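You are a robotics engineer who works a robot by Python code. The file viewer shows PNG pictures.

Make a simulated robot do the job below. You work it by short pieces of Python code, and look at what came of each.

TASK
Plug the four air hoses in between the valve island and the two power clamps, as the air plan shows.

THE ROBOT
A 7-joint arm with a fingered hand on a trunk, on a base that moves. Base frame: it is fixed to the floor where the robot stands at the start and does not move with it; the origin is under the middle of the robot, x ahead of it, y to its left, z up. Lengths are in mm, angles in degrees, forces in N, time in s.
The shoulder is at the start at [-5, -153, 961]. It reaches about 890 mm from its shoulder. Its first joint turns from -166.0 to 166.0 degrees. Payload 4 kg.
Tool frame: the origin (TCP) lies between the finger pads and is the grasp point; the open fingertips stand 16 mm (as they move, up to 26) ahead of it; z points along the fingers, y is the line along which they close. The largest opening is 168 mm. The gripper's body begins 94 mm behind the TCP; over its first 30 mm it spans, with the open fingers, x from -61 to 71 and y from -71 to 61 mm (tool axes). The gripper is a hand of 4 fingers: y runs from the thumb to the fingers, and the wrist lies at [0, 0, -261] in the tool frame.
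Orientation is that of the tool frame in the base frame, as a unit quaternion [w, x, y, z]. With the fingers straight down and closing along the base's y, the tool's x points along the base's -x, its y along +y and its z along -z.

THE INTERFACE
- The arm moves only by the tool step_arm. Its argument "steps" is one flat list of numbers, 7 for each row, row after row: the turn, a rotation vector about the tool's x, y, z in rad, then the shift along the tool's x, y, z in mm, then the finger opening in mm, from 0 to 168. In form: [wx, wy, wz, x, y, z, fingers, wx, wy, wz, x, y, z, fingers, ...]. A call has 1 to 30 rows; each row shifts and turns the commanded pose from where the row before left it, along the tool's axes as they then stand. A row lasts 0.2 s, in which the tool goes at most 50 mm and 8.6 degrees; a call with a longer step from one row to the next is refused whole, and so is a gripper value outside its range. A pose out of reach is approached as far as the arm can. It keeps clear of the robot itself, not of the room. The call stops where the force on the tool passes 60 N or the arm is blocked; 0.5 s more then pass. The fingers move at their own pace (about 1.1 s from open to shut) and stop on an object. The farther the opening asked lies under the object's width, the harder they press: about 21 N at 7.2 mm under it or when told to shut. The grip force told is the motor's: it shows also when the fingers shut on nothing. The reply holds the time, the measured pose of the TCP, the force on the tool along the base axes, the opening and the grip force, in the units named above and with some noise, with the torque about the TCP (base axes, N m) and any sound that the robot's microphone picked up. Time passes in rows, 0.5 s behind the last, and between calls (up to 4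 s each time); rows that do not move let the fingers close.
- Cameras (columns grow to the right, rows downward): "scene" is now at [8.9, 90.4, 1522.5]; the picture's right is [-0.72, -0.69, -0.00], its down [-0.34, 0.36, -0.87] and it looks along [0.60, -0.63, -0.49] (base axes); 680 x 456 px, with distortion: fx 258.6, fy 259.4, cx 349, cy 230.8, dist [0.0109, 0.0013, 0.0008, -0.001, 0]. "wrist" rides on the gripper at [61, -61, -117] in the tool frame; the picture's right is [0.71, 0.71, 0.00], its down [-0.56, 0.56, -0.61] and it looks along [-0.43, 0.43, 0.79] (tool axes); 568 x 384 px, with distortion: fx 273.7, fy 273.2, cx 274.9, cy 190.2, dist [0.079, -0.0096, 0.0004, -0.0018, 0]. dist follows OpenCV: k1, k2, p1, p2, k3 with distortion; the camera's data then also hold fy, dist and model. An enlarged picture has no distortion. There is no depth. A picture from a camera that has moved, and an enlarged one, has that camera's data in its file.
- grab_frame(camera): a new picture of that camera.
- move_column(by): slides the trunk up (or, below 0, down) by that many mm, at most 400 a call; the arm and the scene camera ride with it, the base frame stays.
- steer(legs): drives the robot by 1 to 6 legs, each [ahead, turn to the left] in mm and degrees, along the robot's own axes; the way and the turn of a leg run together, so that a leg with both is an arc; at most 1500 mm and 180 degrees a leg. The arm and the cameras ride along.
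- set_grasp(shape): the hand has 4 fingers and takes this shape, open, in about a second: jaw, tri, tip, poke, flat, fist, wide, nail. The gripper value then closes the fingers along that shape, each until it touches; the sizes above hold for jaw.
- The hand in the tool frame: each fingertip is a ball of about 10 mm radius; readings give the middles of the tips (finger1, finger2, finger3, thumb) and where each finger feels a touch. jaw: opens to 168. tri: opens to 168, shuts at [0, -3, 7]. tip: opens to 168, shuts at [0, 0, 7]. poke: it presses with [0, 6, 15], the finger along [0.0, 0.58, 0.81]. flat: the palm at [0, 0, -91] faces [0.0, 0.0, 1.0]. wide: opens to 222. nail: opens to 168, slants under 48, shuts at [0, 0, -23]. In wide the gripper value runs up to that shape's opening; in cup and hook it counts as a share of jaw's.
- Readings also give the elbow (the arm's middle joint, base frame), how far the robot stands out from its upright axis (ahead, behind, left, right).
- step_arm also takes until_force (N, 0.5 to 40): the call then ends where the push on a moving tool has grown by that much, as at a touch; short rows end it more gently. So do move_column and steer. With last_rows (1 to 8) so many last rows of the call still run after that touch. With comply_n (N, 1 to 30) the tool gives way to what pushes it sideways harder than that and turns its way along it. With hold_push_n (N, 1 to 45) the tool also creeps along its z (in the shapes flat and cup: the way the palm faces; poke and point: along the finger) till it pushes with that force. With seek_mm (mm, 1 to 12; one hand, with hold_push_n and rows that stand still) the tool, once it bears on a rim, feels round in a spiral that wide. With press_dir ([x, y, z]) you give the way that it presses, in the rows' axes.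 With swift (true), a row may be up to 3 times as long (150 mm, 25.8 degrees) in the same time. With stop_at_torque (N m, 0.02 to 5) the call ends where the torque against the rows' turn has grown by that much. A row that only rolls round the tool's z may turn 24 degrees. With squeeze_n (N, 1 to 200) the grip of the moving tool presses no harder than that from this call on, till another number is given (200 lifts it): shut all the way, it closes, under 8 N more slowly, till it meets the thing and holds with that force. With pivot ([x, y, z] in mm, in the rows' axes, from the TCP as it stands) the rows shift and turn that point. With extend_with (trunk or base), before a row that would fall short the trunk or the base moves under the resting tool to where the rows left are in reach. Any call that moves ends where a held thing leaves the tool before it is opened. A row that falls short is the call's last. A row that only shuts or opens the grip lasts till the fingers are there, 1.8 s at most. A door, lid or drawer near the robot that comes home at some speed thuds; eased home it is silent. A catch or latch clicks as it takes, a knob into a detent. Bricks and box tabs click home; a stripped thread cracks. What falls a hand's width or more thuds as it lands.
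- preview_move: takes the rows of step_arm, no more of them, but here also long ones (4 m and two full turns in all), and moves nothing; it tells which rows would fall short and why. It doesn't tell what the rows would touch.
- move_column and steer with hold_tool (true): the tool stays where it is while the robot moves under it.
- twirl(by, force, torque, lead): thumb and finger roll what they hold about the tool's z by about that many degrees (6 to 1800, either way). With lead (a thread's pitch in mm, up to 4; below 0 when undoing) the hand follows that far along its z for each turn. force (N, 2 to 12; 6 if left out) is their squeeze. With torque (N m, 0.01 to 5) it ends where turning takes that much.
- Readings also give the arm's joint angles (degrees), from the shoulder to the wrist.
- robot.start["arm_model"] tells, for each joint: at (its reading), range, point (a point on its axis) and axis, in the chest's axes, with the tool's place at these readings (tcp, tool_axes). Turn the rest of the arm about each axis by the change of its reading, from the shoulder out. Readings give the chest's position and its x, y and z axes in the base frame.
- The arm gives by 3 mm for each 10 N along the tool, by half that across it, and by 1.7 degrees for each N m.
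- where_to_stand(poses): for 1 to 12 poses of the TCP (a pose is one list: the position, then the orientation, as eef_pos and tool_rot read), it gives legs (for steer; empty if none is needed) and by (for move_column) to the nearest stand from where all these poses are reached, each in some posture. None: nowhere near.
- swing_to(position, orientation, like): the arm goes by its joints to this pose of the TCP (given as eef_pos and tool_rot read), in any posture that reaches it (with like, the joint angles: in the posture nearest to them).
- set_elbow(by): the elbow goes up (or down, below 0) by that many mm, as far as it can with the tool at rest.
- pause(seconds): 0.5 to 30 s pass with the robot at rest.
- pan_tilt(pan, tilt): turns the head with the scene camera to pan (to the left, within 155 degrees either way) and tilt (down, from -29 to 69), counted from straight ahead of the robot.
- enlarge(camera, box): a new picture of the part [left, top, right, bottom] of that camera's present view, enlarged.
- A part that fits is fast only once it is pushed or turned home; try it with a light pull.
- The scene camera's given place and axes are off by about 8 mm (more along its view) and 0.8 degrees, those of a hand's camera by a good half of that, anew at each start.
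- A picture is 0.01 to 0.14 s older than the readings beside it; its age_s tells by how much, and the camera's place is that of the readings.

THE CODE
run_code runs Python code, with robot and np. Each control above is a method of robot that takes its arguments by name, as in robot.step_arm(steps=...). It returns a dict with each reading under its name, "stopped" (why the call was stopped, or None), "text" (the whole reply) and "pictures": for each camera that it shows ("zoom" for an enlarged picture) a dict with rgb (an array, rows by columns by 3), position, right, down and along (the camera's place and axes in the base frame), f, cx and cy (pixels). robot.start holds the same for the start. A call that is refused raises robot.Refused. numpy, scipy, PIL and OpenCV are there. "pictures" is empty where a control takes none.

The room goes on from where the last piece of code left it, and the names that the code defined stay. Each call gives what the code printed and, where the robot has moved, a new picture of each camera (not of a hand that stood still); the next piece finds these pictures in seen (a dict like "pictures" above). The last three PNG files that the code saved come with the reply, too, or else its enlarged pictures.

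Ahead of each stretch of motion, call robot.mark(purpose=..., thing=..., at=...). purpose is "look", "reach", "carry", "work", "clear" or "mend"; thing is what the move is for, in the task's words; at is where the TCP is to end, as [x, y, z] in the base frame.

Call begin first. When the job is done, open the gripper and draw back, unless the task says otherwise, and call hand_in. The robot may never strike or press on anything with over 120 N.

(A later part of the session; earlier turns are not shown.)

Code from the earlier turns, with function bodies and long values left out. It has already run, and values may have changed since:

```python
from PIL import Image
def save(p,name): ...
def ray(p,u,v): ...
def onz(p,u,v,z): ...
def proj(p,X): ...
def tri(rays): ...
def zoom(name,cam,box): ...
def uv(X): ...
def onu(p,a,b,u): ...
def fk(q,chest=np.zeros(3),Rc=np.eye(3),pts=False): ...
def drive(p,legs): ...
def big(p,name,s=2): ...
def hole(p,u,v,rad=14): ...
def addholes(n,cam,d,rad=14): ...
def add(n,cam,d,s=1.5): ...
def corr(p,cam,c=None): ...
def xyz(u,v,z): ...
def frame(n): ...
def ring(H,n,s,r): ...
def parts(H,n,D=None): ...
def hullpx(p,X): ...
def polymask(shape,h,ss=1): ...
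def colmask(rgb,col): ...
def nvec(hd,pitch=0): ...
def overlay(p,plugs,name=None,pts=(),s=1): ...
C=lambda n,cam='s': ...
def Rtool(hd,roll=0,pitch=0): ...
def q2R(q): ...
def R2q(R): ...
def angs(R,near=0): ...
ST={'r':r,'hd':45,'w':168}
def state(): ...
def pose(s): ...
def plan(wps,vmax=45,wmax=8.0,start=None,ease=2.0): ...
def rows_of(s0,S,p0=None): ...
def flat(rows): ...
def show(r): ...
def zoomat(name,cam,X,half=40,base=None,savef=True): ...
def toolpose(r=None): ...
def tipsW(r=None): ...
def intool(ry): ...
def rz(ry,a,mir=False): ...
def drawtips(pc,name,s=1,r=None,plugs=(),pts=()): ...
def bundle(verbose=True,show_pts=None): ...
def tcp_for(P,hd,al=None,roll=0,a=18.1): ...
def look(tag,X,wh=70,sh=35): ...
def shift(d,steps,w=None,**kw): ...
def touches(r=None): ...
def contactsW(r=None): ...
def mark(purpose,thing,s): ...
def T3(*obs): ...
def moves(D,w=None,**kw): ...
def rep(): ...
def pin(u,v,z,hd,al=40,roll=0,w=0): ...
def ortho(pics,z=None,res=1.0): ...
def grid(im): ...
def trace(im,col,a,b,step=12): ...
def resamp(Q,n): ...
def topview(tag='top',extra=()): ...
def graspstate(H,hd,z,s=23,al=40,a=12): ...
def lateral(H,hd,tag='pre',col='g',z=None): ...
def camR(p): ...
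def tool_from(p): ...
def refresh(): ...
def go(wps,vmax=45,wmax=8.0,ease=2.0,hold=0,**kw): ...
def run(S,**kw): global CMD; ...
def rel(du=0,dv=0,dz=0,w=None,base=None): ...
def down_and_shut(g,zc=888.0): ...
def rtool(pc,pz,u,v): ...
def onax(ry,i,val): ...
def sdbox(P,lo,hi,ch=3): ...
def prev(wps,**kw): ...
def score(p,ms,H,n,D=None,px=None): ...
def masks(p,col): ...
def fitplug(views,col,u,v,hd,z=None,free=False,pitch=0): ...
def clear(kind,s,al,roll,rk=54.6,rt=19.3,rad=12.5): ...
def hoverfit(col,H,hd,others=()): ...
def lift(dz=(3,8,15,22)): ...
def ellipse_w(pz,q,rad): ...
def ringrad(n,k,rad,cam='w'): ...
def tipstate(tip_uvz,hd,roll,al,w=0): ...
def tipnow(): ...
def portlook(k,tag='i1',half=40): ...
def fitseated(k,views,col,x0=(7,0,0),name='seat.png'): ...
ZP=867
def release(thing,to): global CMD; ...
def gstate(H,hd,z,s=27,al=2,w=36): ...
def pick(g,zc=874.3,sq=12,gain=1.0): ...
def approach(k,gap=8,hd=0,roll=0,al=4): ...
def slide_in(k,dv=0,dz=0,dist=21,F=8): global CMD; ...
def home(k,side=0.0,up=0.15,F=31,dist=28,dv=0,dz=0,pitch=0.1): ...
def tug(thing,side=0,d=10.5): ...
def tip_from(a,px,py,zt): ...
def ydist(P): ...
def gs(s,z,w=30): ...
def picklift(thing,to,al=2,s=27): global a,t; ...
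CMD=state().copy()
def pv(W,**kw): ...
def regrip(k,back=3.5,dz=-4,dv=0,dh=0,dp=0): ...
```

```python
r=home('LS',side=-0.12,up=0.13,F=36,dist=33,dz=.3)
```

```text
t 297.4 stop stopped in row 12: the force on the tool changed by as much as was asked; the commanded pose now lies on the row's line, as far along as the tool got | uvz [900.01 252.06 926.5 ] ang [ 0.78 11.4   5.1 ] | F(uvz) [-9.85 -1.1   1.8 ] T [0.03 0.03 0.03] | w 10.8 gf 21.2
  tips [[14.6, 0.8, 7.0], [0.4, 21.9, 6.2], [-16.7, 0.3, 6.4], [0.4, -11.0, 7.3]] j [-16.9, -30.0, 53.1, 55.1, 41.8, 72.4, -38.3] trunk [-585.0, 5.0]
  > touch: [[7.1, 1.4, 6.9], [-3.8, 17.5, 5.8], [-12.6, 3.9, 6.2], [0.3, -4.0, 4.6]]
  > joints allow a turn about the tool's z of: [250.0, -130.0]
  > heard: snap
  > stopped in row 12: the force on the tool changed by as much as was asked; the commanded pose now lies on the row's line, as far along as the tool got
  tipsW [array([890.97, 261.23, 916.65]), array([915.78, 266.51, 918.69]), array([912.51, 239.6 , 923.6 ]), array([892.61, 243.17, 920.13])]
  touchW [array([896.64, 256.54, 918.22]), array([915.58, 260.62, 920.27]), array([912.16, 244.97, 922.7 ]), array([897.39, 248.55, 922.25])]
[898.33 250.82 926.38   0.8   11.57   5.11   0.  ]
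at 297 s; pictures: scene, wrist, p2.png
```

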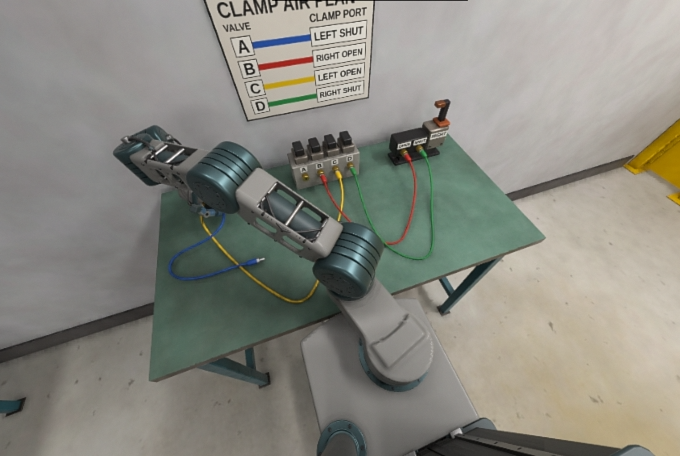

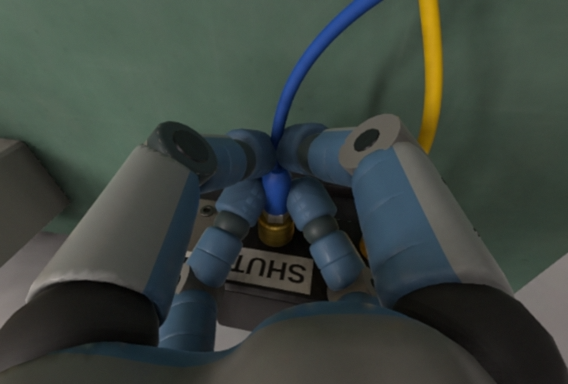

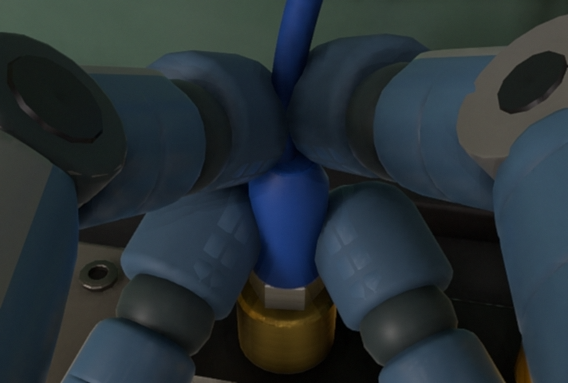

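```python
r=tug('blue hose plug in LEFT SHUT',-0.12,d=11.5)
topview()
sc_=robot.grab_frame(camera='scene')['pictures']['scene']
q=uv(onz(sc_,257,261,ZP));print(q)
a1=zoomat('s','scene',[xyz(q[0],q[1]+10,ZP)],26,savef=False); x,sc,pl=fitplug([a1],'b',q[0],q[1],-85);print(x,sc)
overlay(a1,[pl],'s.png',s=1)
```

```text
t 298.5 stop None | uvz [897.92 252.53 923.6 ] ang [ 0.45 11.19  6.15] | F(uvz) [11.89 -1.45  3.3 ] T [-0.02 -0.1  -0.03] | w 10.8 gf 21.0
  tips [[14.6, 0.8, 7.0], [0.4, 21.9, 6.2], [-18.0, 0.3, 6.1], [-0.3, -10.0, 5.7]] j [-13.7, -34.4, 51.9, 57.4, 39.8, 70.9, -34.3] trunk [-585.0, 5.0]
  > mean force: [11.67, -4.38, 3.08]
  > touch: [-, [-3.9, 17.2, 4.4], [-12.8, 3.4, 6.5], [-1.7, -2.8, 5.3]]
  > joints allow a turn about the tool's z of: [250.0, -140.0]
[896.54 251.14 923.71   0.36  11.28   6.03   0.  ]
[729.88 194.02 867.  ]
[809.88  82.02 -33.  ] -0.0
at 299 s; pictures: scene, wrist, p3.png, top.png, s.png
```

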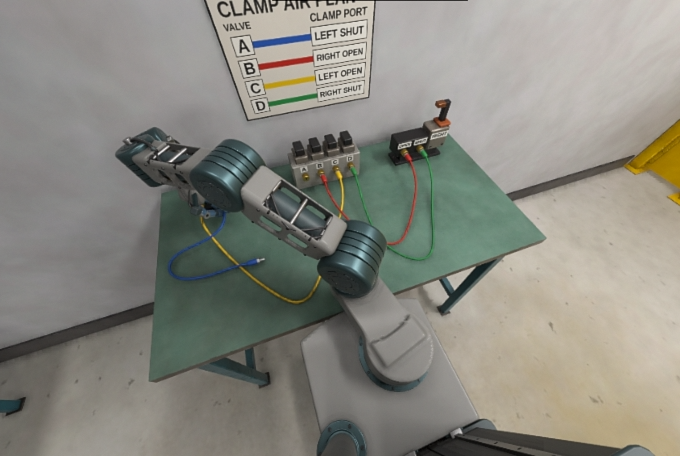

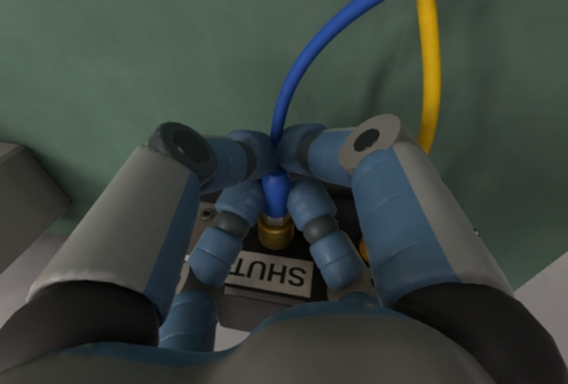

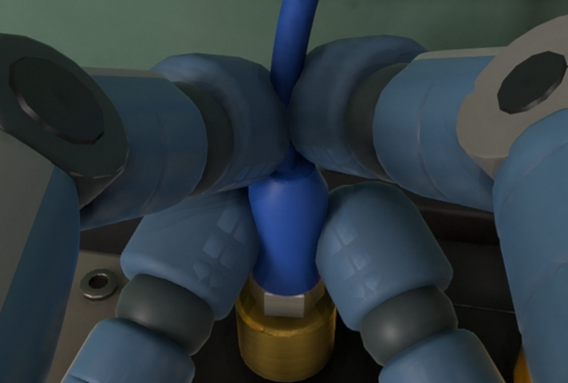

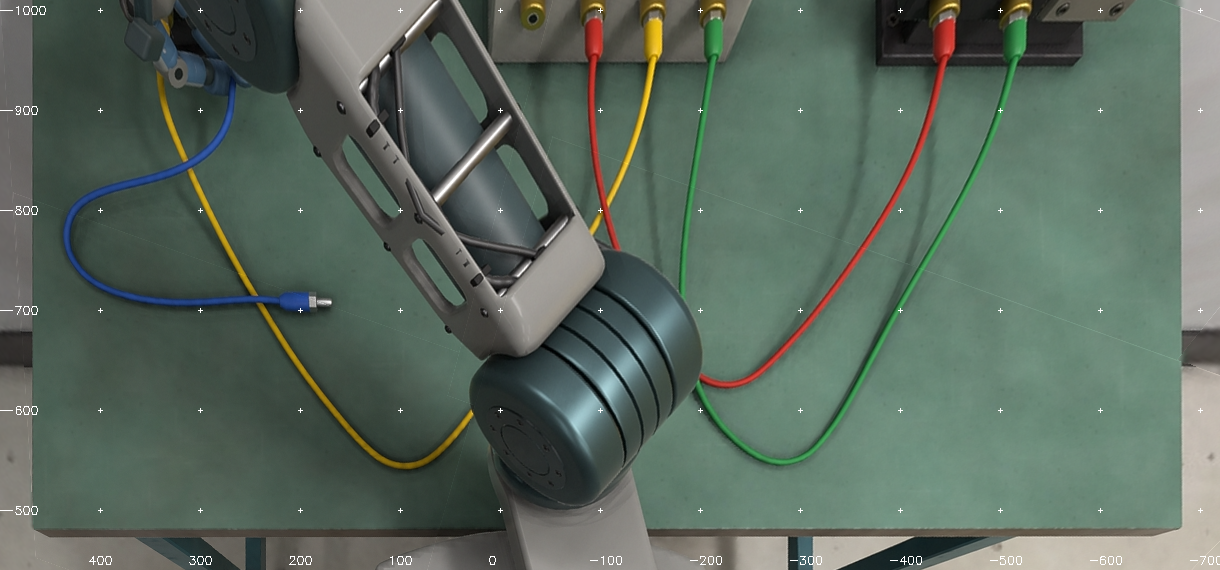

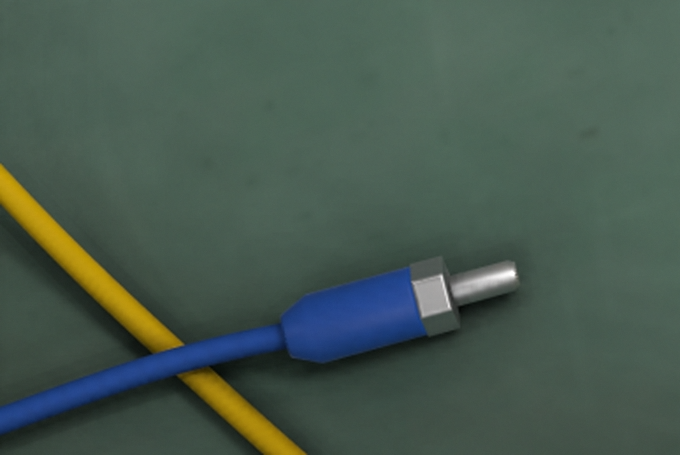

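```python
x,sc,pl=fitplug([a1],'b',708,183,-90);print(x,sc)
Y=np.array([uv(onz(a1,px,py,863.5))[:2] for px,py in [(0,183),(90,278),(180,365),(283,452)]]);print(Y)
n=uv(nvec(x[2]))[:2];rt=np.array([n[1],-n[0]]);H=x[:2]
for s in (18,21,24,27): print(s,[round(ydist(H-s*n+rr*.707*(-n+rt)),1) for rr in (28,25,20,15)])
assert sc>200
g=gstate(pl[0],x[2],903,s=21,w=31,al=.7)
mark('clear','blue hose plug in LEFT SHUT',[850,250,975])
r=run([rel(du=1,w=35),rel(du=0,dz=6,dv=1.2,w=35)])
refresh();CMD=state().copy()
W=[[887,256,958,0,10,5.5,35],[848,250,978,-16,6,4,34],[770,225,968,-55,2,2,32],[712,205,932,-87,0,1,31],g]
if pv(W):
    mark('reach','blue hose, second plug',[*g[:2],877])
    r=go(W,vmax=45)
    x,pl=hoverfit('b',pl[0],x[2])
```

```text
[705.03 181.76 -91.18] 597.926964166719
[[770.7  277.35]
 [738.16 260.13]
 [708.79 243.3 ]
 [679.37 224.29]]
18 [np.float64(-7.2), np.float64(-10.2), np.float64(-15.1), np.float64(-20.0)]
21 [np.float64(-4.8), np.float64(-7.7), np.float64(-12.6), np.float64(-17.5)]
24 [np.float64(-2.3), np.float64(-5.2), np.float64(-10.1), np.float64(-15.0)]
27 [np.float64(0.2), np.float64(-2.7), np.float64(-7.6), np.float64(-12.6)]
t 300.8 stop None | uvz [891.45 254.62 930.8 ] ang [ 0.78 11.56  5.66] | F(uvz) [ 0.24  0.27 -1.  ] T [-0.    0.01 -0.05] | w 34.7 gf 0.1
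  tips [[27.0, 0.4, 6.5], [-0.1, 27.7, 7.1], [-27.4, -0.4, 7.4], [0.0, -26.6, 7.1]] j [-15.7, -32.3, 51.4, 57.2, 41.5, 72.0, -36.6] trunk [-585.0, 5.0]
  > joints allow a turn about the tool's z of: [250.0, -130.0]
14 every row is in reach

t 304.2 stop None | uvz [705.59 204.88 901.5 ] ang [-91.3   -0.19   0.55] | F(uvz) [ 0.13 -0.48  0.3 ] T [-0.   -0.02 -0.01] | w 31.5 gf 0.0
  tips [[24.8, -0.2, 6.7], [0.1, 25.1, 6.0], [-25.8, 0.9, 4.6], [0.0, -25.1, 7.2]] j [59.5, -123.9, 76.0, 14.7, 69.2, 89.5, 41.6] trunk [-585.0, 5.0]
  > joints allow a turn about the tool's z of: [140.0, -270.0]
measured [705.88 204.96 902.25 -91.29  -0.2    0.63  31.  ] 
fit [705.29 182.68 -90.46] 500
at 304 s; pictures: scene, wrist, pre.png
```

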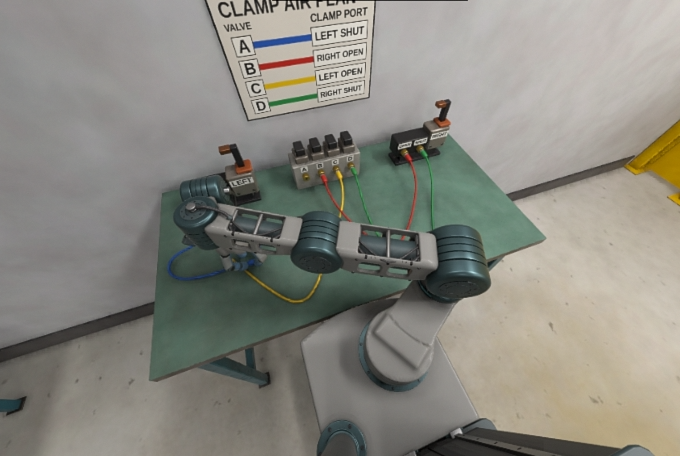

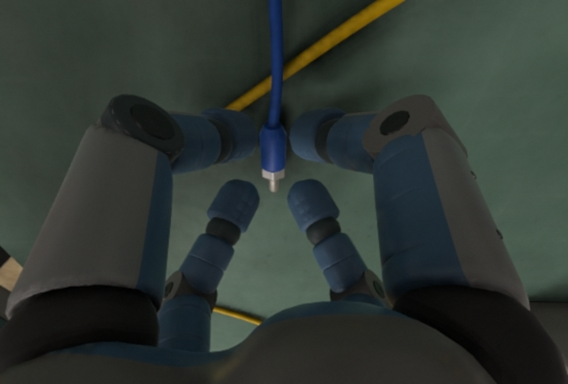

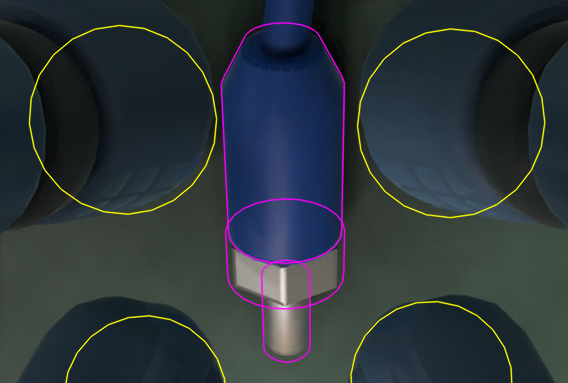

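```python
off=(state()-CMD)[:3];print(off)
hd=-90.7
def gs(s,z,w=31):
    g=gstate(pl[0],hd,z,s=s,w=w,al=.5);g[:2]-=off[:2]*.7;g[2]-=off[2]*.5;return g
s0=CMD+(gs(19.5,897)-CMD)*.75;s0[2]=897
S=[s0,gs(19.5,888),gs(19.5,880.5),gs(21.5,876.5),gs(24.5,874.8),gs(24.5,874.8)]+[gs(24.5,874.8,0)]*6
tx=robot.preview_move(steps=flat(rows_of(CMD,S)))['text'].split('fingertips')[0];print(tx)
assert 'every row' in tx
r=run(S,squeeze_n=12);rep();zoom('p1','wrist',[205,100,345,230])
tp=[uv(q) for q in tipsW()];print('front pair',np.linalg.norm((tp[1]-tp[2])[:2]))
```

```text
[ 0.41  2.12 -0.75]
every row is in reach

t 306.9 stop None | uvz [705.   206.69 876.6 ] ang [-90.94  -0.23   0.39] | F(uvz) [-0.21  1.91  7.3 ] T [-0.   -0.02 -0.04] | w 21.5 gf 12.0
  tips [[17.3, -0.3, 5.4], [0.5, 20.4, 5.7], [-19.5, -0.7, 5.8], [0.1, -17.6, 6.0]] j [59.3, -123.9, 81.7, 8.7, 69.1, 89.7, 41.6] trunk [-585.0, 5.0]
  > mean force: [-0.9, 0.28, 7.62]
  > touch: [[12.2, -2.7, 8.9], [-4.4, 14.7, 7.8], [-16.9, 5.0, 8.4], [1.8, -11.0, 8.5]]
  > joints allow a turn about the tool's z of: [140.0, -270.0]
  tipsW [array([717.24, 218.9 , 871.16]), array([719.57, 192.34, 871.06]), array([690.52, 193.59, 870.83]), array([692.85, 219.37, 870.46])]
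  touchW [array([711.92, 217.05, 867.65]), array([712.09, 193.01, 868.92]), array([696.36, 191.29, 868.27]), array([698.68, 215.79, 868.01])]
front pair 29.07180883964914
at 307 s; pictures: scene, wrist, p1.png
```

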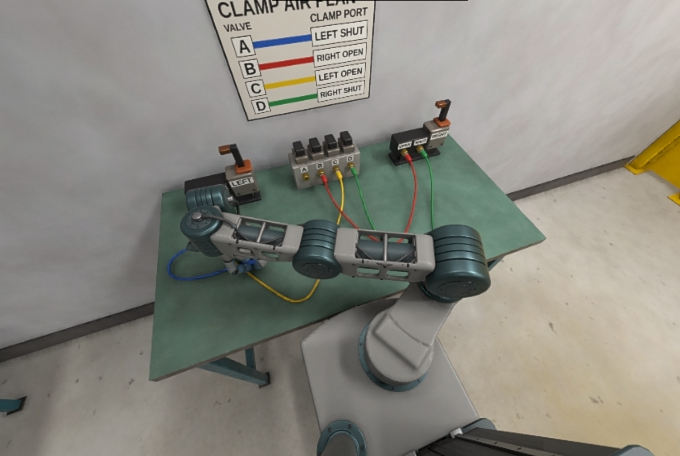

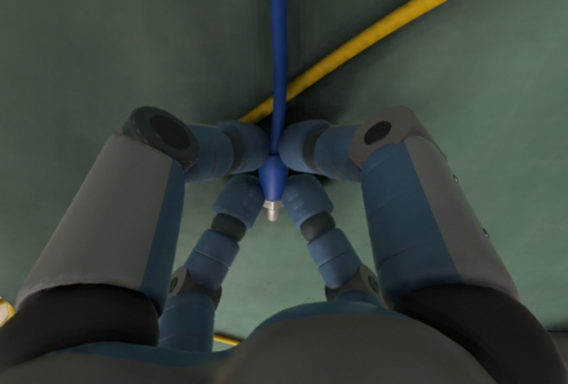

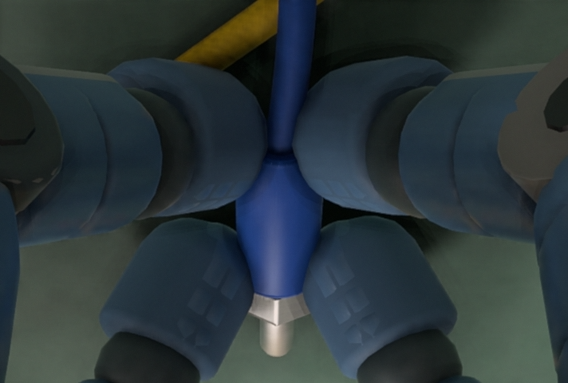

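```python
mark('carry','blue hose, second plug to valve port A',[882,-26,928])
r=lift((4,10,18,25))
TIP=np.array([-28,29,11.0])
t=tipnow();a=zoomat('i1','wrist',[xyz(*t)],40,savef=False)
im=overlay(a,[],None,pts=[xyz(*t)],s=2);Image.fromarray(im).save('i1.png')
print([clear('ISL',s,4,0) for s in (28,30,32)])
```

```text
t 308.1 stop None | uvz [706.88 206.99 900.  ] ang [-90.83  -0.09   0.61] | F(uvz) [ 0.53 -1.2   0.2 ] T [ 0.01 -0.02 -0.05] | w 20.5 gf 8.2
  tips [[17.3, -0.3, 5.4], [0.5, 20.4, 5.7], [-19.5, -0.7, 5.8], [0.1, -17.6, 6.0]] j [58.6, -123.2, 76.6, 14.1, 69.0, 89.7, 41.6] trunk [-585.0, 5.0]
  > touch: [[11.1, -2.6, 8.4], [-4.3, 14.6, 8.4], [-16.0, 5.0, 8.0], [1.8, -10.9, 7.5]]
  > joints allow a turn about the tool's z of: [140.0, -270.0]
  tipsW [array([719.09, 219.21, 894.49]), array([721.47, 192.65, 894.47]), array([692.42, 193.85, 894.32]), array([694.7 , 219.62, 893.85])]
  touchW [array([713.05, 216.5 , 891.51]), array([713.99, 193.44, 891.75]), array([698.9 , 192.17, 892.15]), array([700.59, 215.99, 892.39])]
[array([8.1, 8.1]), array([9.9, 9.9]), array([11.8, 11.8])]
at 308 s; pictures: scene, wrist, p2.png, i1.png
```

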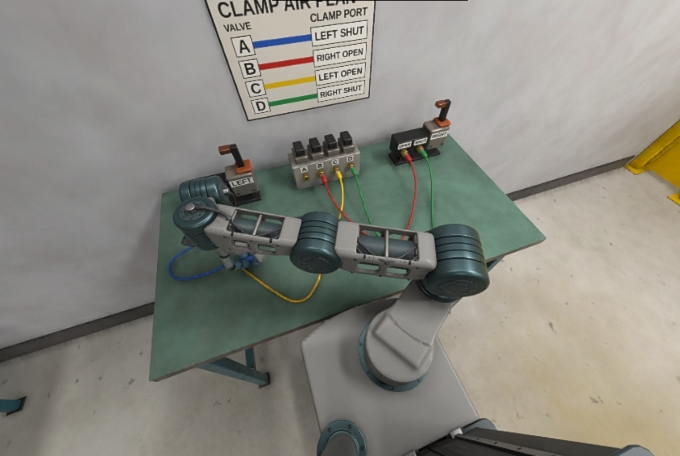

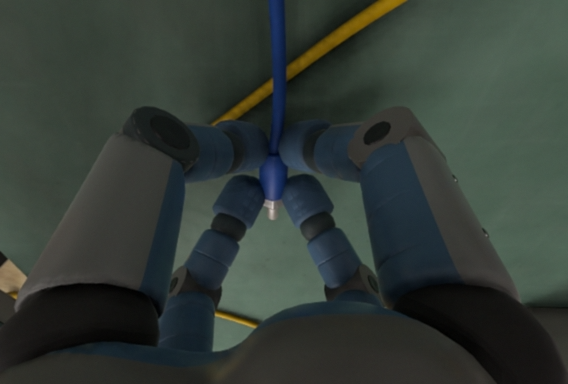

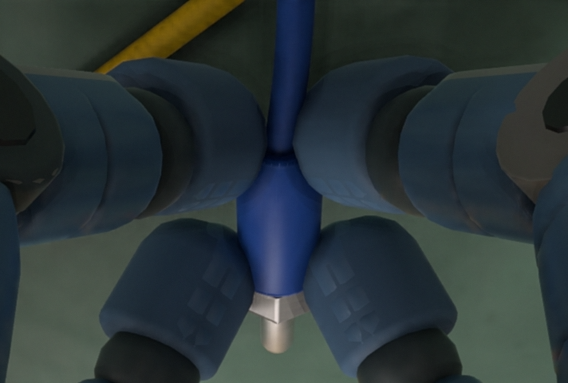

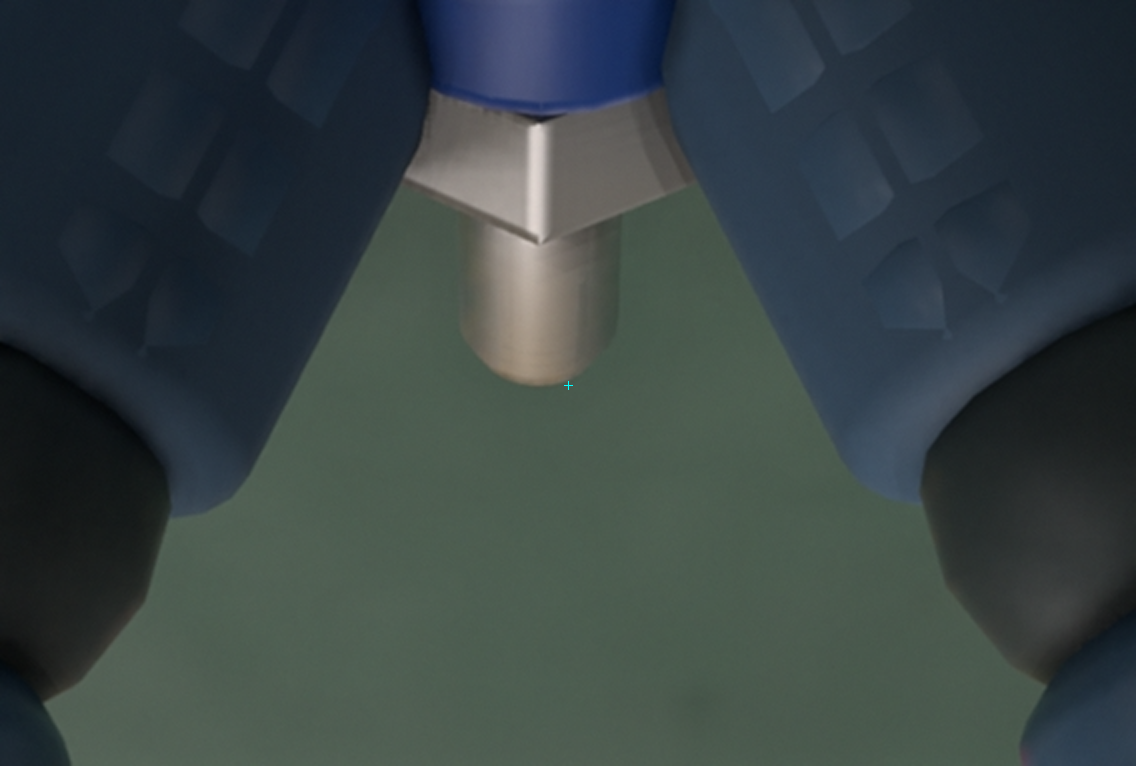

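```python
TIP=tip_from(a,539/2,341/2,12.2);print(TIP,np.hypot(*TIP[:2]))
g=approach('A',gap=9,hd=1,roll=0,al=4);g[2]+=1.2
W=[[722,110,925,-72,0,2,0],[775,15,935,-36,0,3,0],[842,-22,932,-7,0,4,0],g]
if pv(W,vmax=26,wmax=7):
    mark('carry','blue hose, second plug to valve port A',g)
    r=go(W,vmax=26,wmax=7,hold=2)
    a,t=portlook('A')
```

```text
[-27.82  27.03  12.2 ] 38.78527221693922
17 every row is in reach

t 312.2 stop None | uvz [882.95 -24.43 928.1 ] ang [1.12 0.05 4.03] | F(uvz) [ 0.34  1.03 -0.4 ] T [ 0.03  0.01 -0.03] | w 19.7 gf 8.4
  tips [[17.3, -0.3, 5.4], [0.5, 20.4, 5.7], [-19.5, -0.7, 5.8], [0.1, -17.6, 6.0]] j [80.6, -107.3, 71.5, 18.2, 28.2, 86.3, -47.5] trunk [-585.0, 5.0]
  > mean force: [0.17, 0.17, -0.03]
  > touch: [[10.7, -2.1, 8.3], [-4.7, 14.8, 8.2], [-15.4, 4.8, 7.4], [2.0, -9.9, 7.3]]
  > joints allow a turn about the tool's z of: [270.0, -140.0]
state [882.61 -25.62 927.57   1.19  -0.02   3.83   0.  ] cmd [884.51 -25.79 929.27   1.     0.     4.     0.  ] 
tip [922.13 -25.35 917.99] port-tip [10.92 -0.3   0.61]
at 312 s; pictures: scene, wrist, i1.png
```

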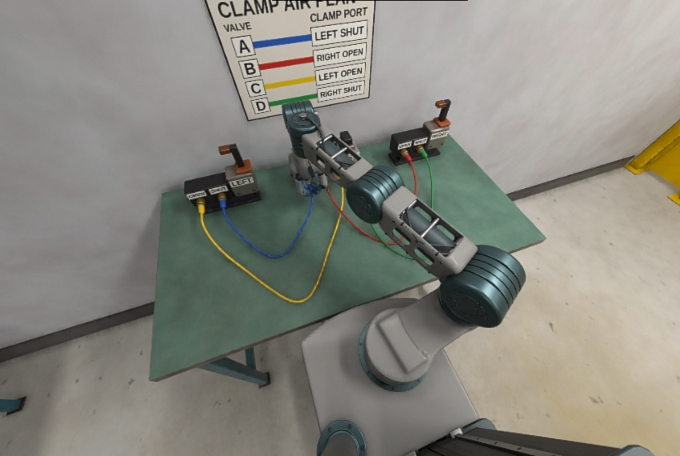

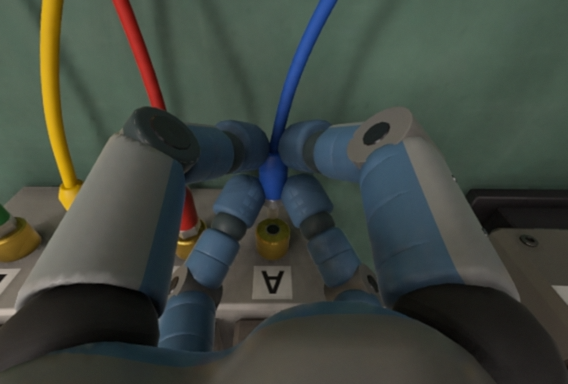

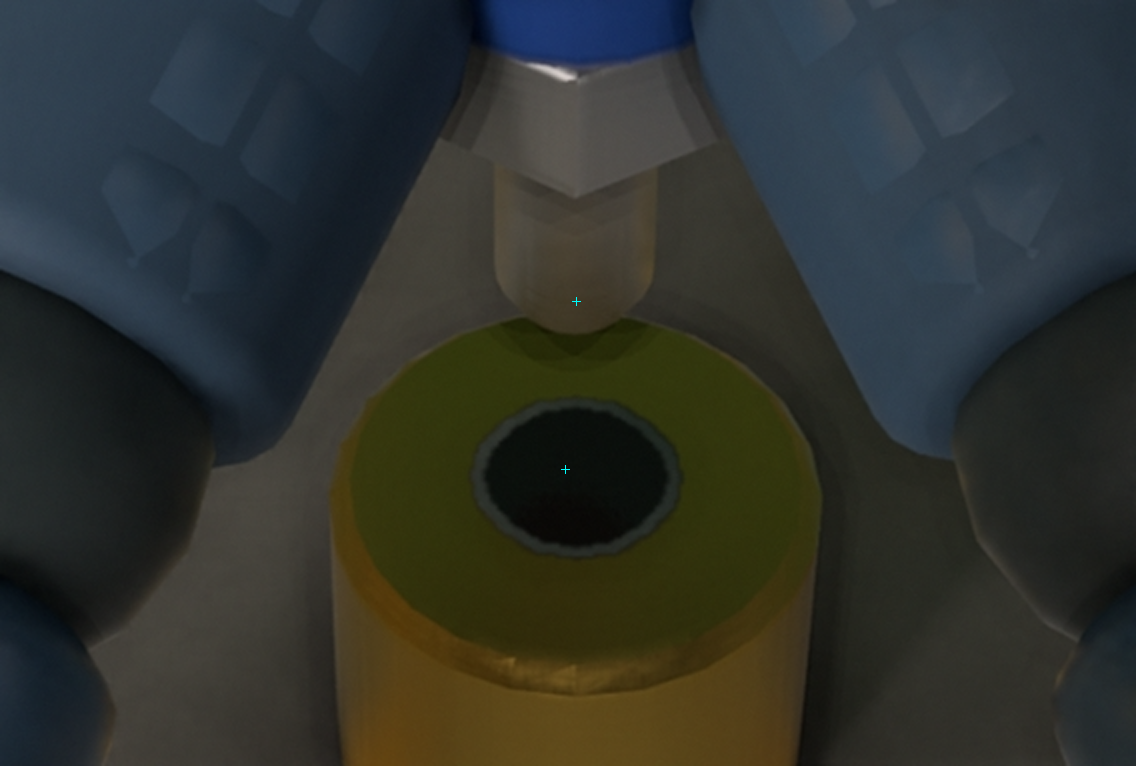

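```python
mark('work','blue hose plug into valve port A',[903,-26,928])
print(ST['r']['elbow'])
r=robot.set_elbow(by=120);show(r);print(r['elbow'])
a,t=portlook('A')
```

```text
[550.3, -270.9, 1147.2]
t 314.1 stop None | uvz [882.71 -24.7  928.5 ] ang [ 1.12 -0.03  4.17] | F(uvz) [ 0.67  0.59 -0.6 ] T [0.02 0.01 0.  ] | w 19.6 gf 8.8
  tips [[17.3, -0.3, 5.4], [-0.5, 19.3, 6.9], [-19.5, -0.7, 5.8], [0.1, -17.6, 6.0]] j [62.4, -86.4, 43.9, 68.6, 3.6, 63.7, -25.2] trunk [-585.0, 5.0]
  > touch: [[10.7, -2.0, 7.1], [-3.8, 15.2, 7.5], [-15.1, 5.1, 8.2], [2.4, -10.1, 7.6]]
[550.8, -287.2, 1264.3]
state [882.47 -25.88 927.97   1.12  -0.04   3.9    0.  ] cmd [884.51 -25.79 929.27   1.     0.     4.     0.  ] 
tip [921.99 -25.65 918.43] port-tip [11.06  0.    0.17]
at 314 s; pictures: scene, wrist, i1.png
```

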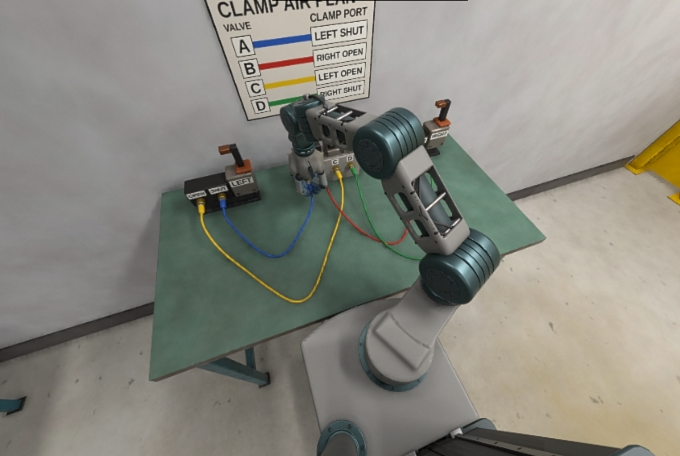

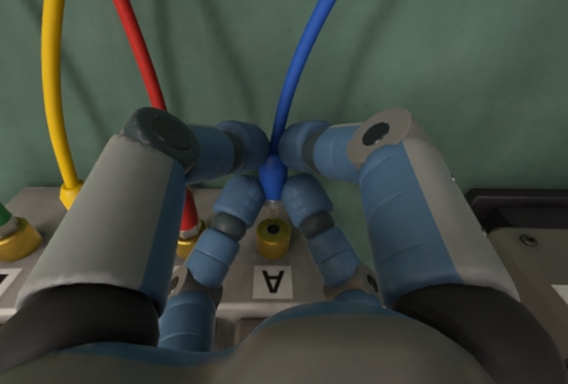

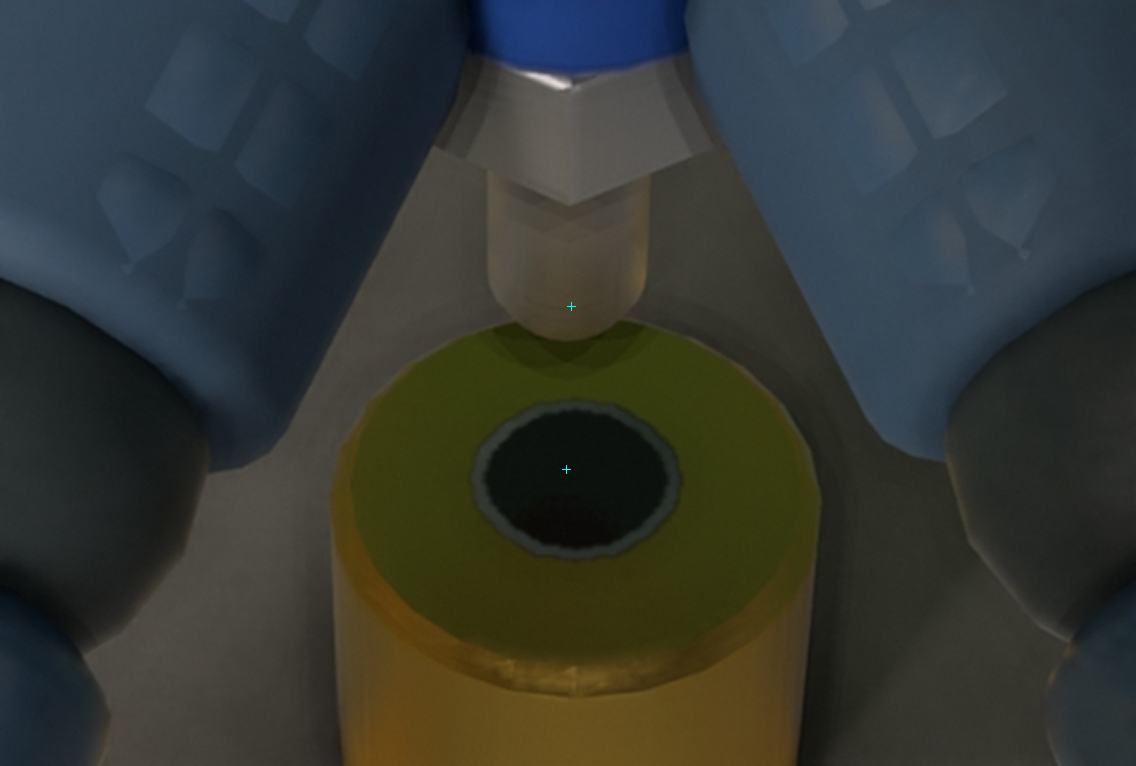

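```python
r=run([rel(du=3,dv=.2,dz=.7),rel(du=6,dv=.3,dz=1.2)]+[rel(du=d,dv=.3,dz=1.2) for d in np.arange(8,32,2.0)],until_force=9);rep()
a,t=portlook('A')
```

```text
t 316.0 stop stopped in row 7: the force on the tool changed by as much as was asked; the commanded pose now lies on the row's line, as far along as the tool got | uvz [892.71 -24.9  931.4 ] ang [1.38 0.15 3.53] | F(uvz) [-3.35  1.27  0.2 ] T [0.02 0.04 0.03] | w 19.6 gf 11.9
  tips [[17.3, -0.3, 5.4], [0.3, 19.0, 6.2], [-19.5, -0.3, 5.9], [0.1, -17.6, 6.0]] j [59.7, -83.2, 45.0, 66.2, 3.5, 65.6, -25.9] trunk [-585.0, 5.0]
  > touch: [[10.7, -1.7, 7.7], [-3.7, 15.5, 8.3], [-14.7, 3.5, 7.8], [2.0, -10.1, 7.5]]
  > joints allow a turn about the tool's z of: [270.0, -140.0]
  > stopped in row 7: the force on the tool changed by as much as was asked; the commanded pose now lies on the row's line, as far along as the tool got
  tipsW [array([880.34, -13.19, 925.21]), array([905.96, -10.95, 925.99]), array([906.96, -38.58, 926.38]), array([880.89, -37.58, 924.67])]
  touchW [array([884.28, -18.76, 923.16]), array([906.57, -16.25, 923.93]), array([906.22, -32.52, 924.43]), array([884.77, -30.85, 923.4 ])]
state [891.19 -25.17 930.48   1.31   0.24   3.35   0.  ] cmd [892.71 -24.9  931.4    1.38   0.15   3.53   0.  ] 
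tip [930.62 -24.88 920.57] port-tip [ 2.43 -0.77 -1.97]
at 316 s; pictures: scene, wrist, i1.png
```

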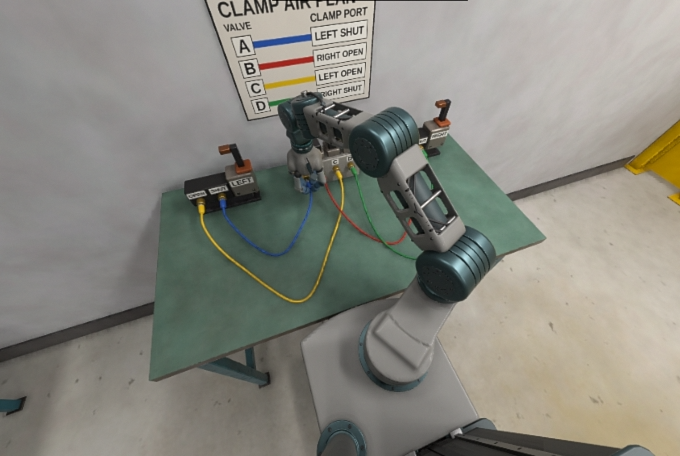

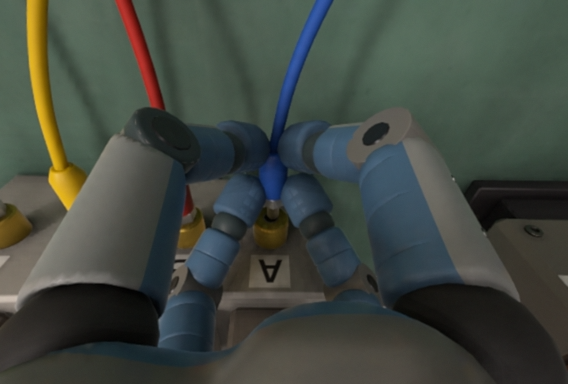

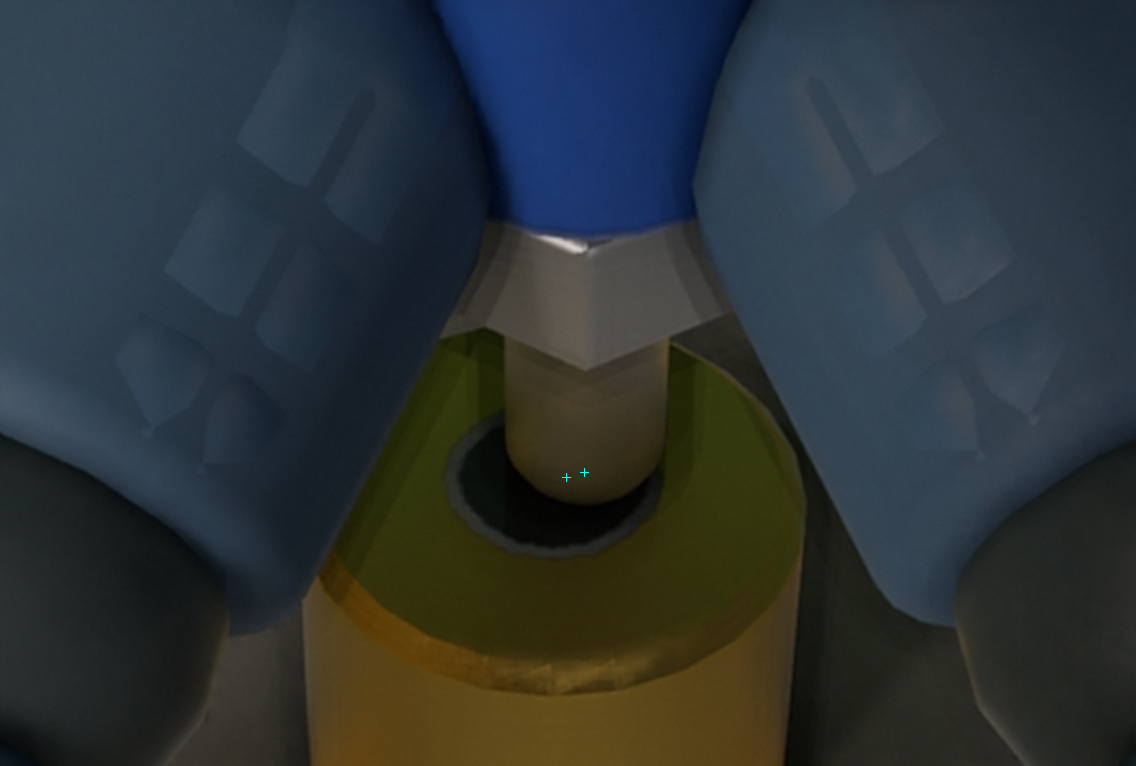

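```python
r=run([rel(du=-1.5,dv=-1.5,dz=.8),rel(du=-1,dv=-1.7,dz=.9)]+[rel(du=d,dv=-1.7,dz=.9) for d in np.arange(1,22,1.5)],until_force=9);rep()
a,t=portlook('A')
```

```text
t 319.1 stop stopped in row 13: the force on the tool changed by as much as was asked; the commanded pose now lies on the row's line, as far along as the tool got | uvz [903.41 -25.02 931.1 ] ang [ 1.38 -0.04  3.7 ] | F(uvz) [-3.91  1.43 -0.1 ] T [0.01 0.02 0.01] | w 19.7 gf 12.0
  tips [[17.3, -0.3, 5.4], [0.3, 19.0, 6.2], [-19.5, -0.3, 5.9], [0.1, -17.6, 6.0]] j [58.3, -81.0, 45.6, 64.9, 3.2, 66.0, -26.4] trunk [-585.0, 5.0]
  > touch: [[11.0, -2.4, 8.2], [-3.9, 14.8, 7.9], [-14.8, 3.5, 8.2], [1.5, -10.3, 6.6]]
  > joints allow a turn about the tool's z of: [200.0, -140.0]
  > stopped in row 13: the force on the tool changed by as much as was asked; the commanded pose now lies on the row's line, as far along as the tool got
  tipsW [array([891.05, -13.29, 924.92]), array([916.67, -11.05, 925.77]), array([917.67, -38.68, 926.08]), array([891.61, -37.68, 924.3 ])]
  touchW [array([894.34, -19.15, 922.31]), array([916.93, -16.98, 924.07]), array([917.04, -32.68, 923.75]), array([895.66, -31.43, 923.97])]
state [901.66 -25.97 931.3    1.38   0.04   3.54   0.  ] cmd [903.41 -25.02 931.1    1.38  -0.04   3.7    0.  ] 
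tip [941.12 -25.58 921.52] port-tip [-8.07 -0.07 -2.92]
at 319 s; pictures: scene, wrist, i1.png
```

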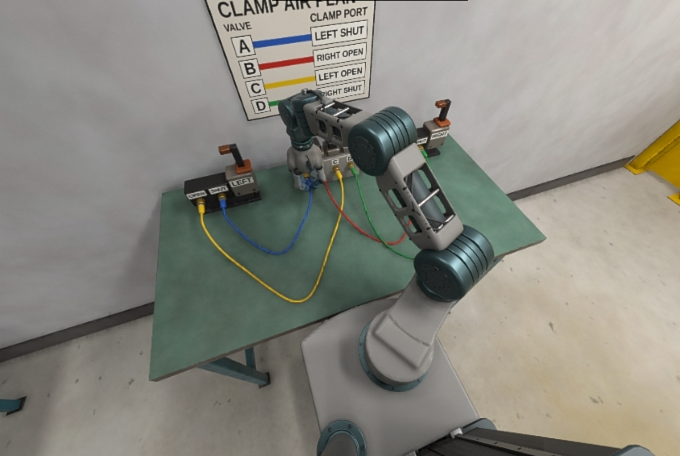

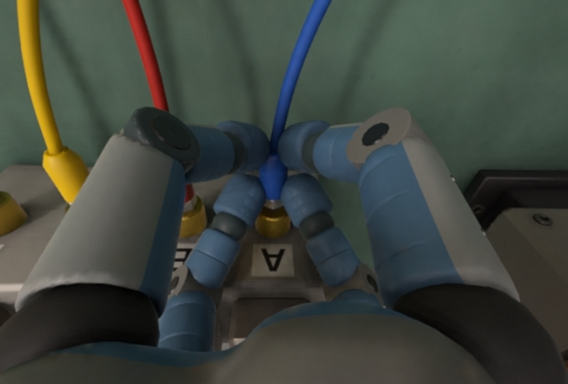

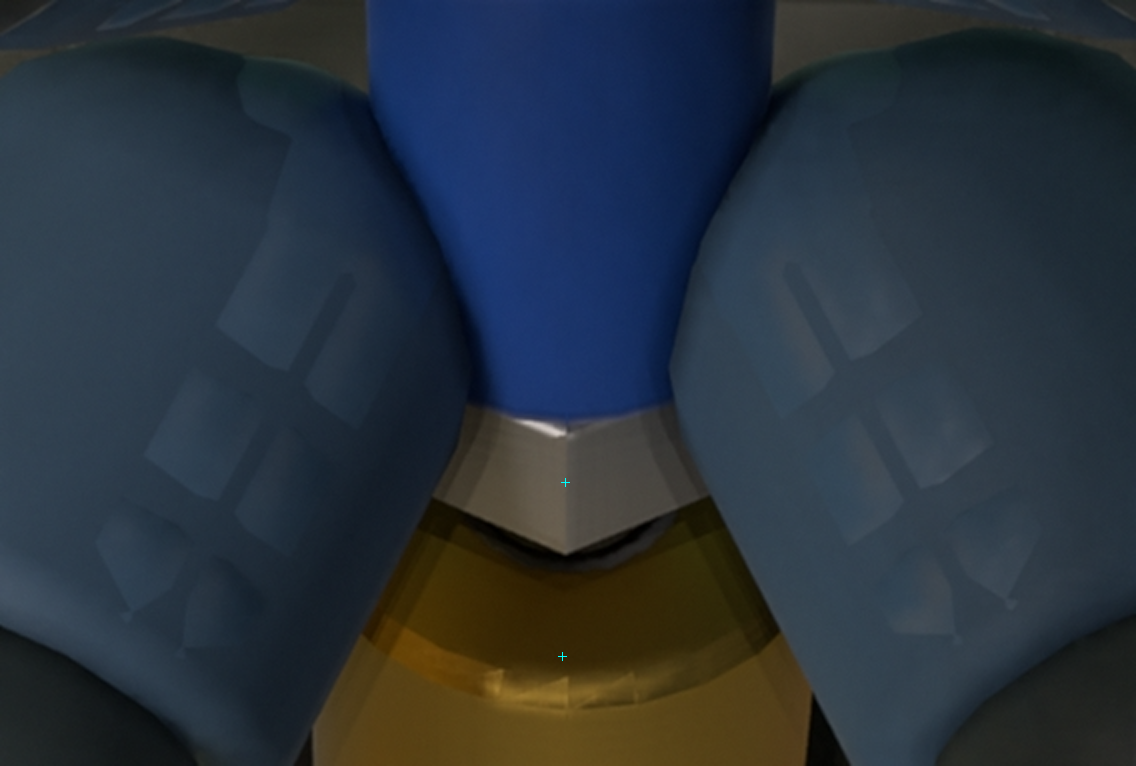

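```python
r=regrip('A',back=9.8,dz=-5.8,dv=0,dh=-1.2,dp=.4)
```

```text
t 322.5 stop None | uvz [891.86 -24.82 926.1 ] ang [-0.06 -0.02  4.39] | F(uvz) [-3.41 -0.4   0.5 ] T [ 0.06  0.1  -0.03] | w 11.7 gf 21.3
  tips [[14.7, -0.1, 6.8], [0.4, 21.3, 6.3], [-19.5, -0.3, 5.9], [-0.2, -9.4, 6.6]] j [60.6, -84.3, 44.7, 68.0, 4.0, 63.3, -24.7] trunk [-585.0, 5.0]
  > mean force: [-1.37, 0.44, 0.24]
  > touch: [-, [-3.9, 16.6, 5.0], [-13.9, 4.1, 4.2], [-1.0, -4.0, 4.3]]
  > joints allow a turn about the tool's z of: [190.0, -140.0]
  tipsW [array([881.96, -14.49, 918.52]), array([907.09,  -9.49, 920.95]), array([905.83, -38.84, 921.25]), array([885.87, -31.6 , 919.02])]
  touchW [None, array([906.71, -15.86, 922.23]), array([904.87, -31.77, 922.89]), array([890.07, -28.36, 921.65])]
[892.76 -25.85 923.66  -0.08   0.01   4.26   0.  ]
at 323 s; pictures: scene, wrist, p1.png
```

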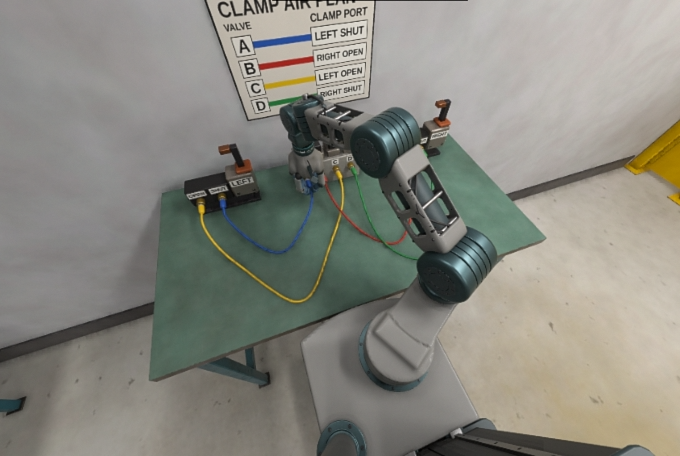

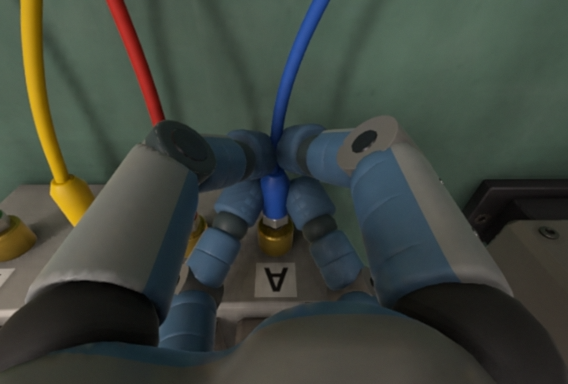

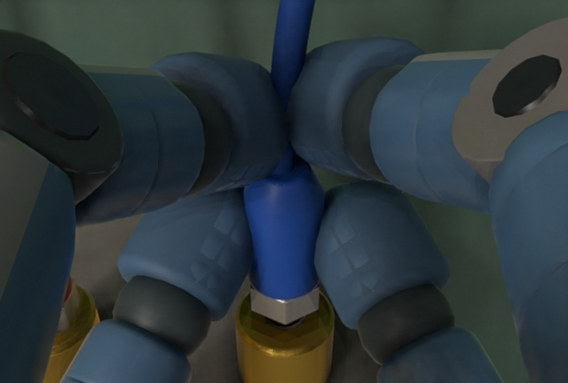

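```python
r=home('A',side=-0.04,up=0.15,F=36,dist=33,dz=.5)
```

```text
t 325.3 stop stopped in row 11: the force on the tool changed by as much as was asked; the commanded pose now lies on the row's line, as far along as the tool got | uvz [898.   -26.07 924.5 ] ang [0.57 0.56 4.24] | F(uvz) [-11.99   0.29   2.2 ] T [-0.04  0.07 -0.05] | w 11.9 gf 21.0
  tips [[14.7, -0.1, 6.8], [0.4, 21.3, 6.3], [-17.9, -0.1, 5.8], [-0.2, -9.4, 6.6]] j [58.5, -82.0, 45.3, 67.2, 4.7, 63.9, -26.1] trunk [-585.0, 5.0]
  > touch: [-, [-4.1, 17.2, 3.8], [-13.9, 3.9, 3.7], [-0.9, -4.4, 6.0]]
  > joints allow a turn about the tool's z of: [200.0, -140.0]
  > heard: snap
  > stopped in row 11: the force on the tool changed by as much as was asked; the commanded pose now lies on the row's line, as far along as the tool got
  tipsW [array([887.97, -15.91, 916.84]), array([913.06, -10.63, 919.16]), array([911.1 , -38.72, 919.77]), array([892.06, -32.98, 917.5 ])]
  touchW [None, array([913.21, -16.69, 921.73]), array([910.89, -33.05, 921.81]), array([896.01, -29.89, 918.37])]
[897.75 -27.38 924.18   0.41   0.5    4.02   0.  ]
at 325 s; pictures: scene, wrist, p2.png
```

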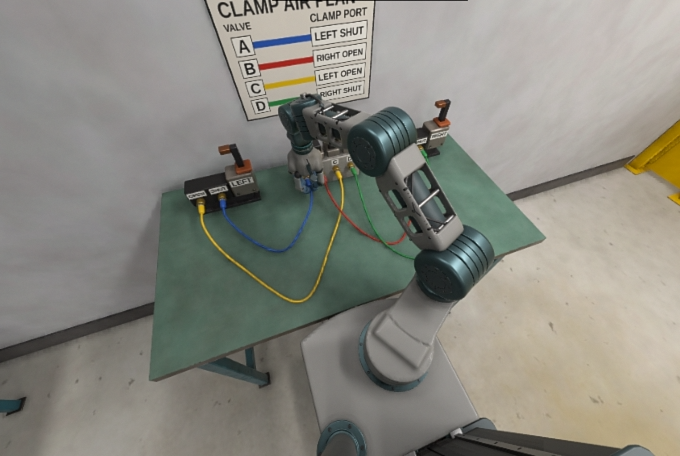

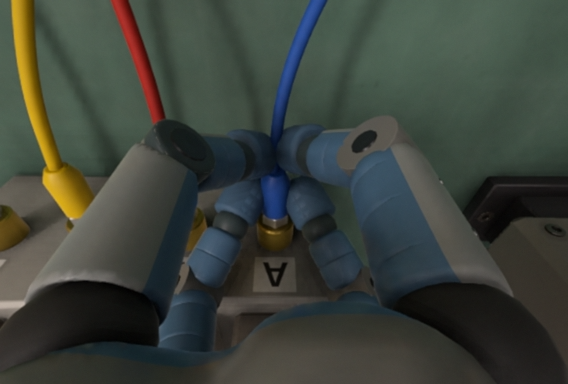

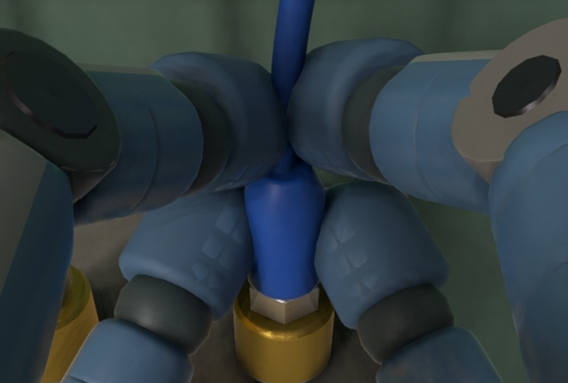

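```python
r=tug('blue hose plug in valve port A',-0.04,d=11.5)
```

```text
t 326.4 stop None | uvz [897.34 -24.79 924.4 ] ang [0.15 0.33 4.78] | F(uvz) [11.33 -0.15  0.5 ] T [-0.01  0.06 -0.06] | w 11.9 gf 20.4
  tips [[14.7, -0.1, 6.8], [0.4, 21.3, 6.3], [-17.9, -0.1, 5.8], [-0.2, -9.4, 6.6]] j [59.9, -83.7, 44.2, 68.9, 4.8, 62.4, -25.5] trunk [-585.0, 5.0]
  > mean force: [10.18, -3.22, 0.03]
  > touch: [-, [-3.7, 16.2, 3.6], [-13.0, 3.5, 4.7], [0.0, -2.9, 6.0]]
  > joints allow a turn about the tool's z of: [200.0, -140.0]
[895.77 -26.33 923.67   0.15   0.28   4.81   0.  ]
at 326 s; pictures: scene, wrist, p3.png
```

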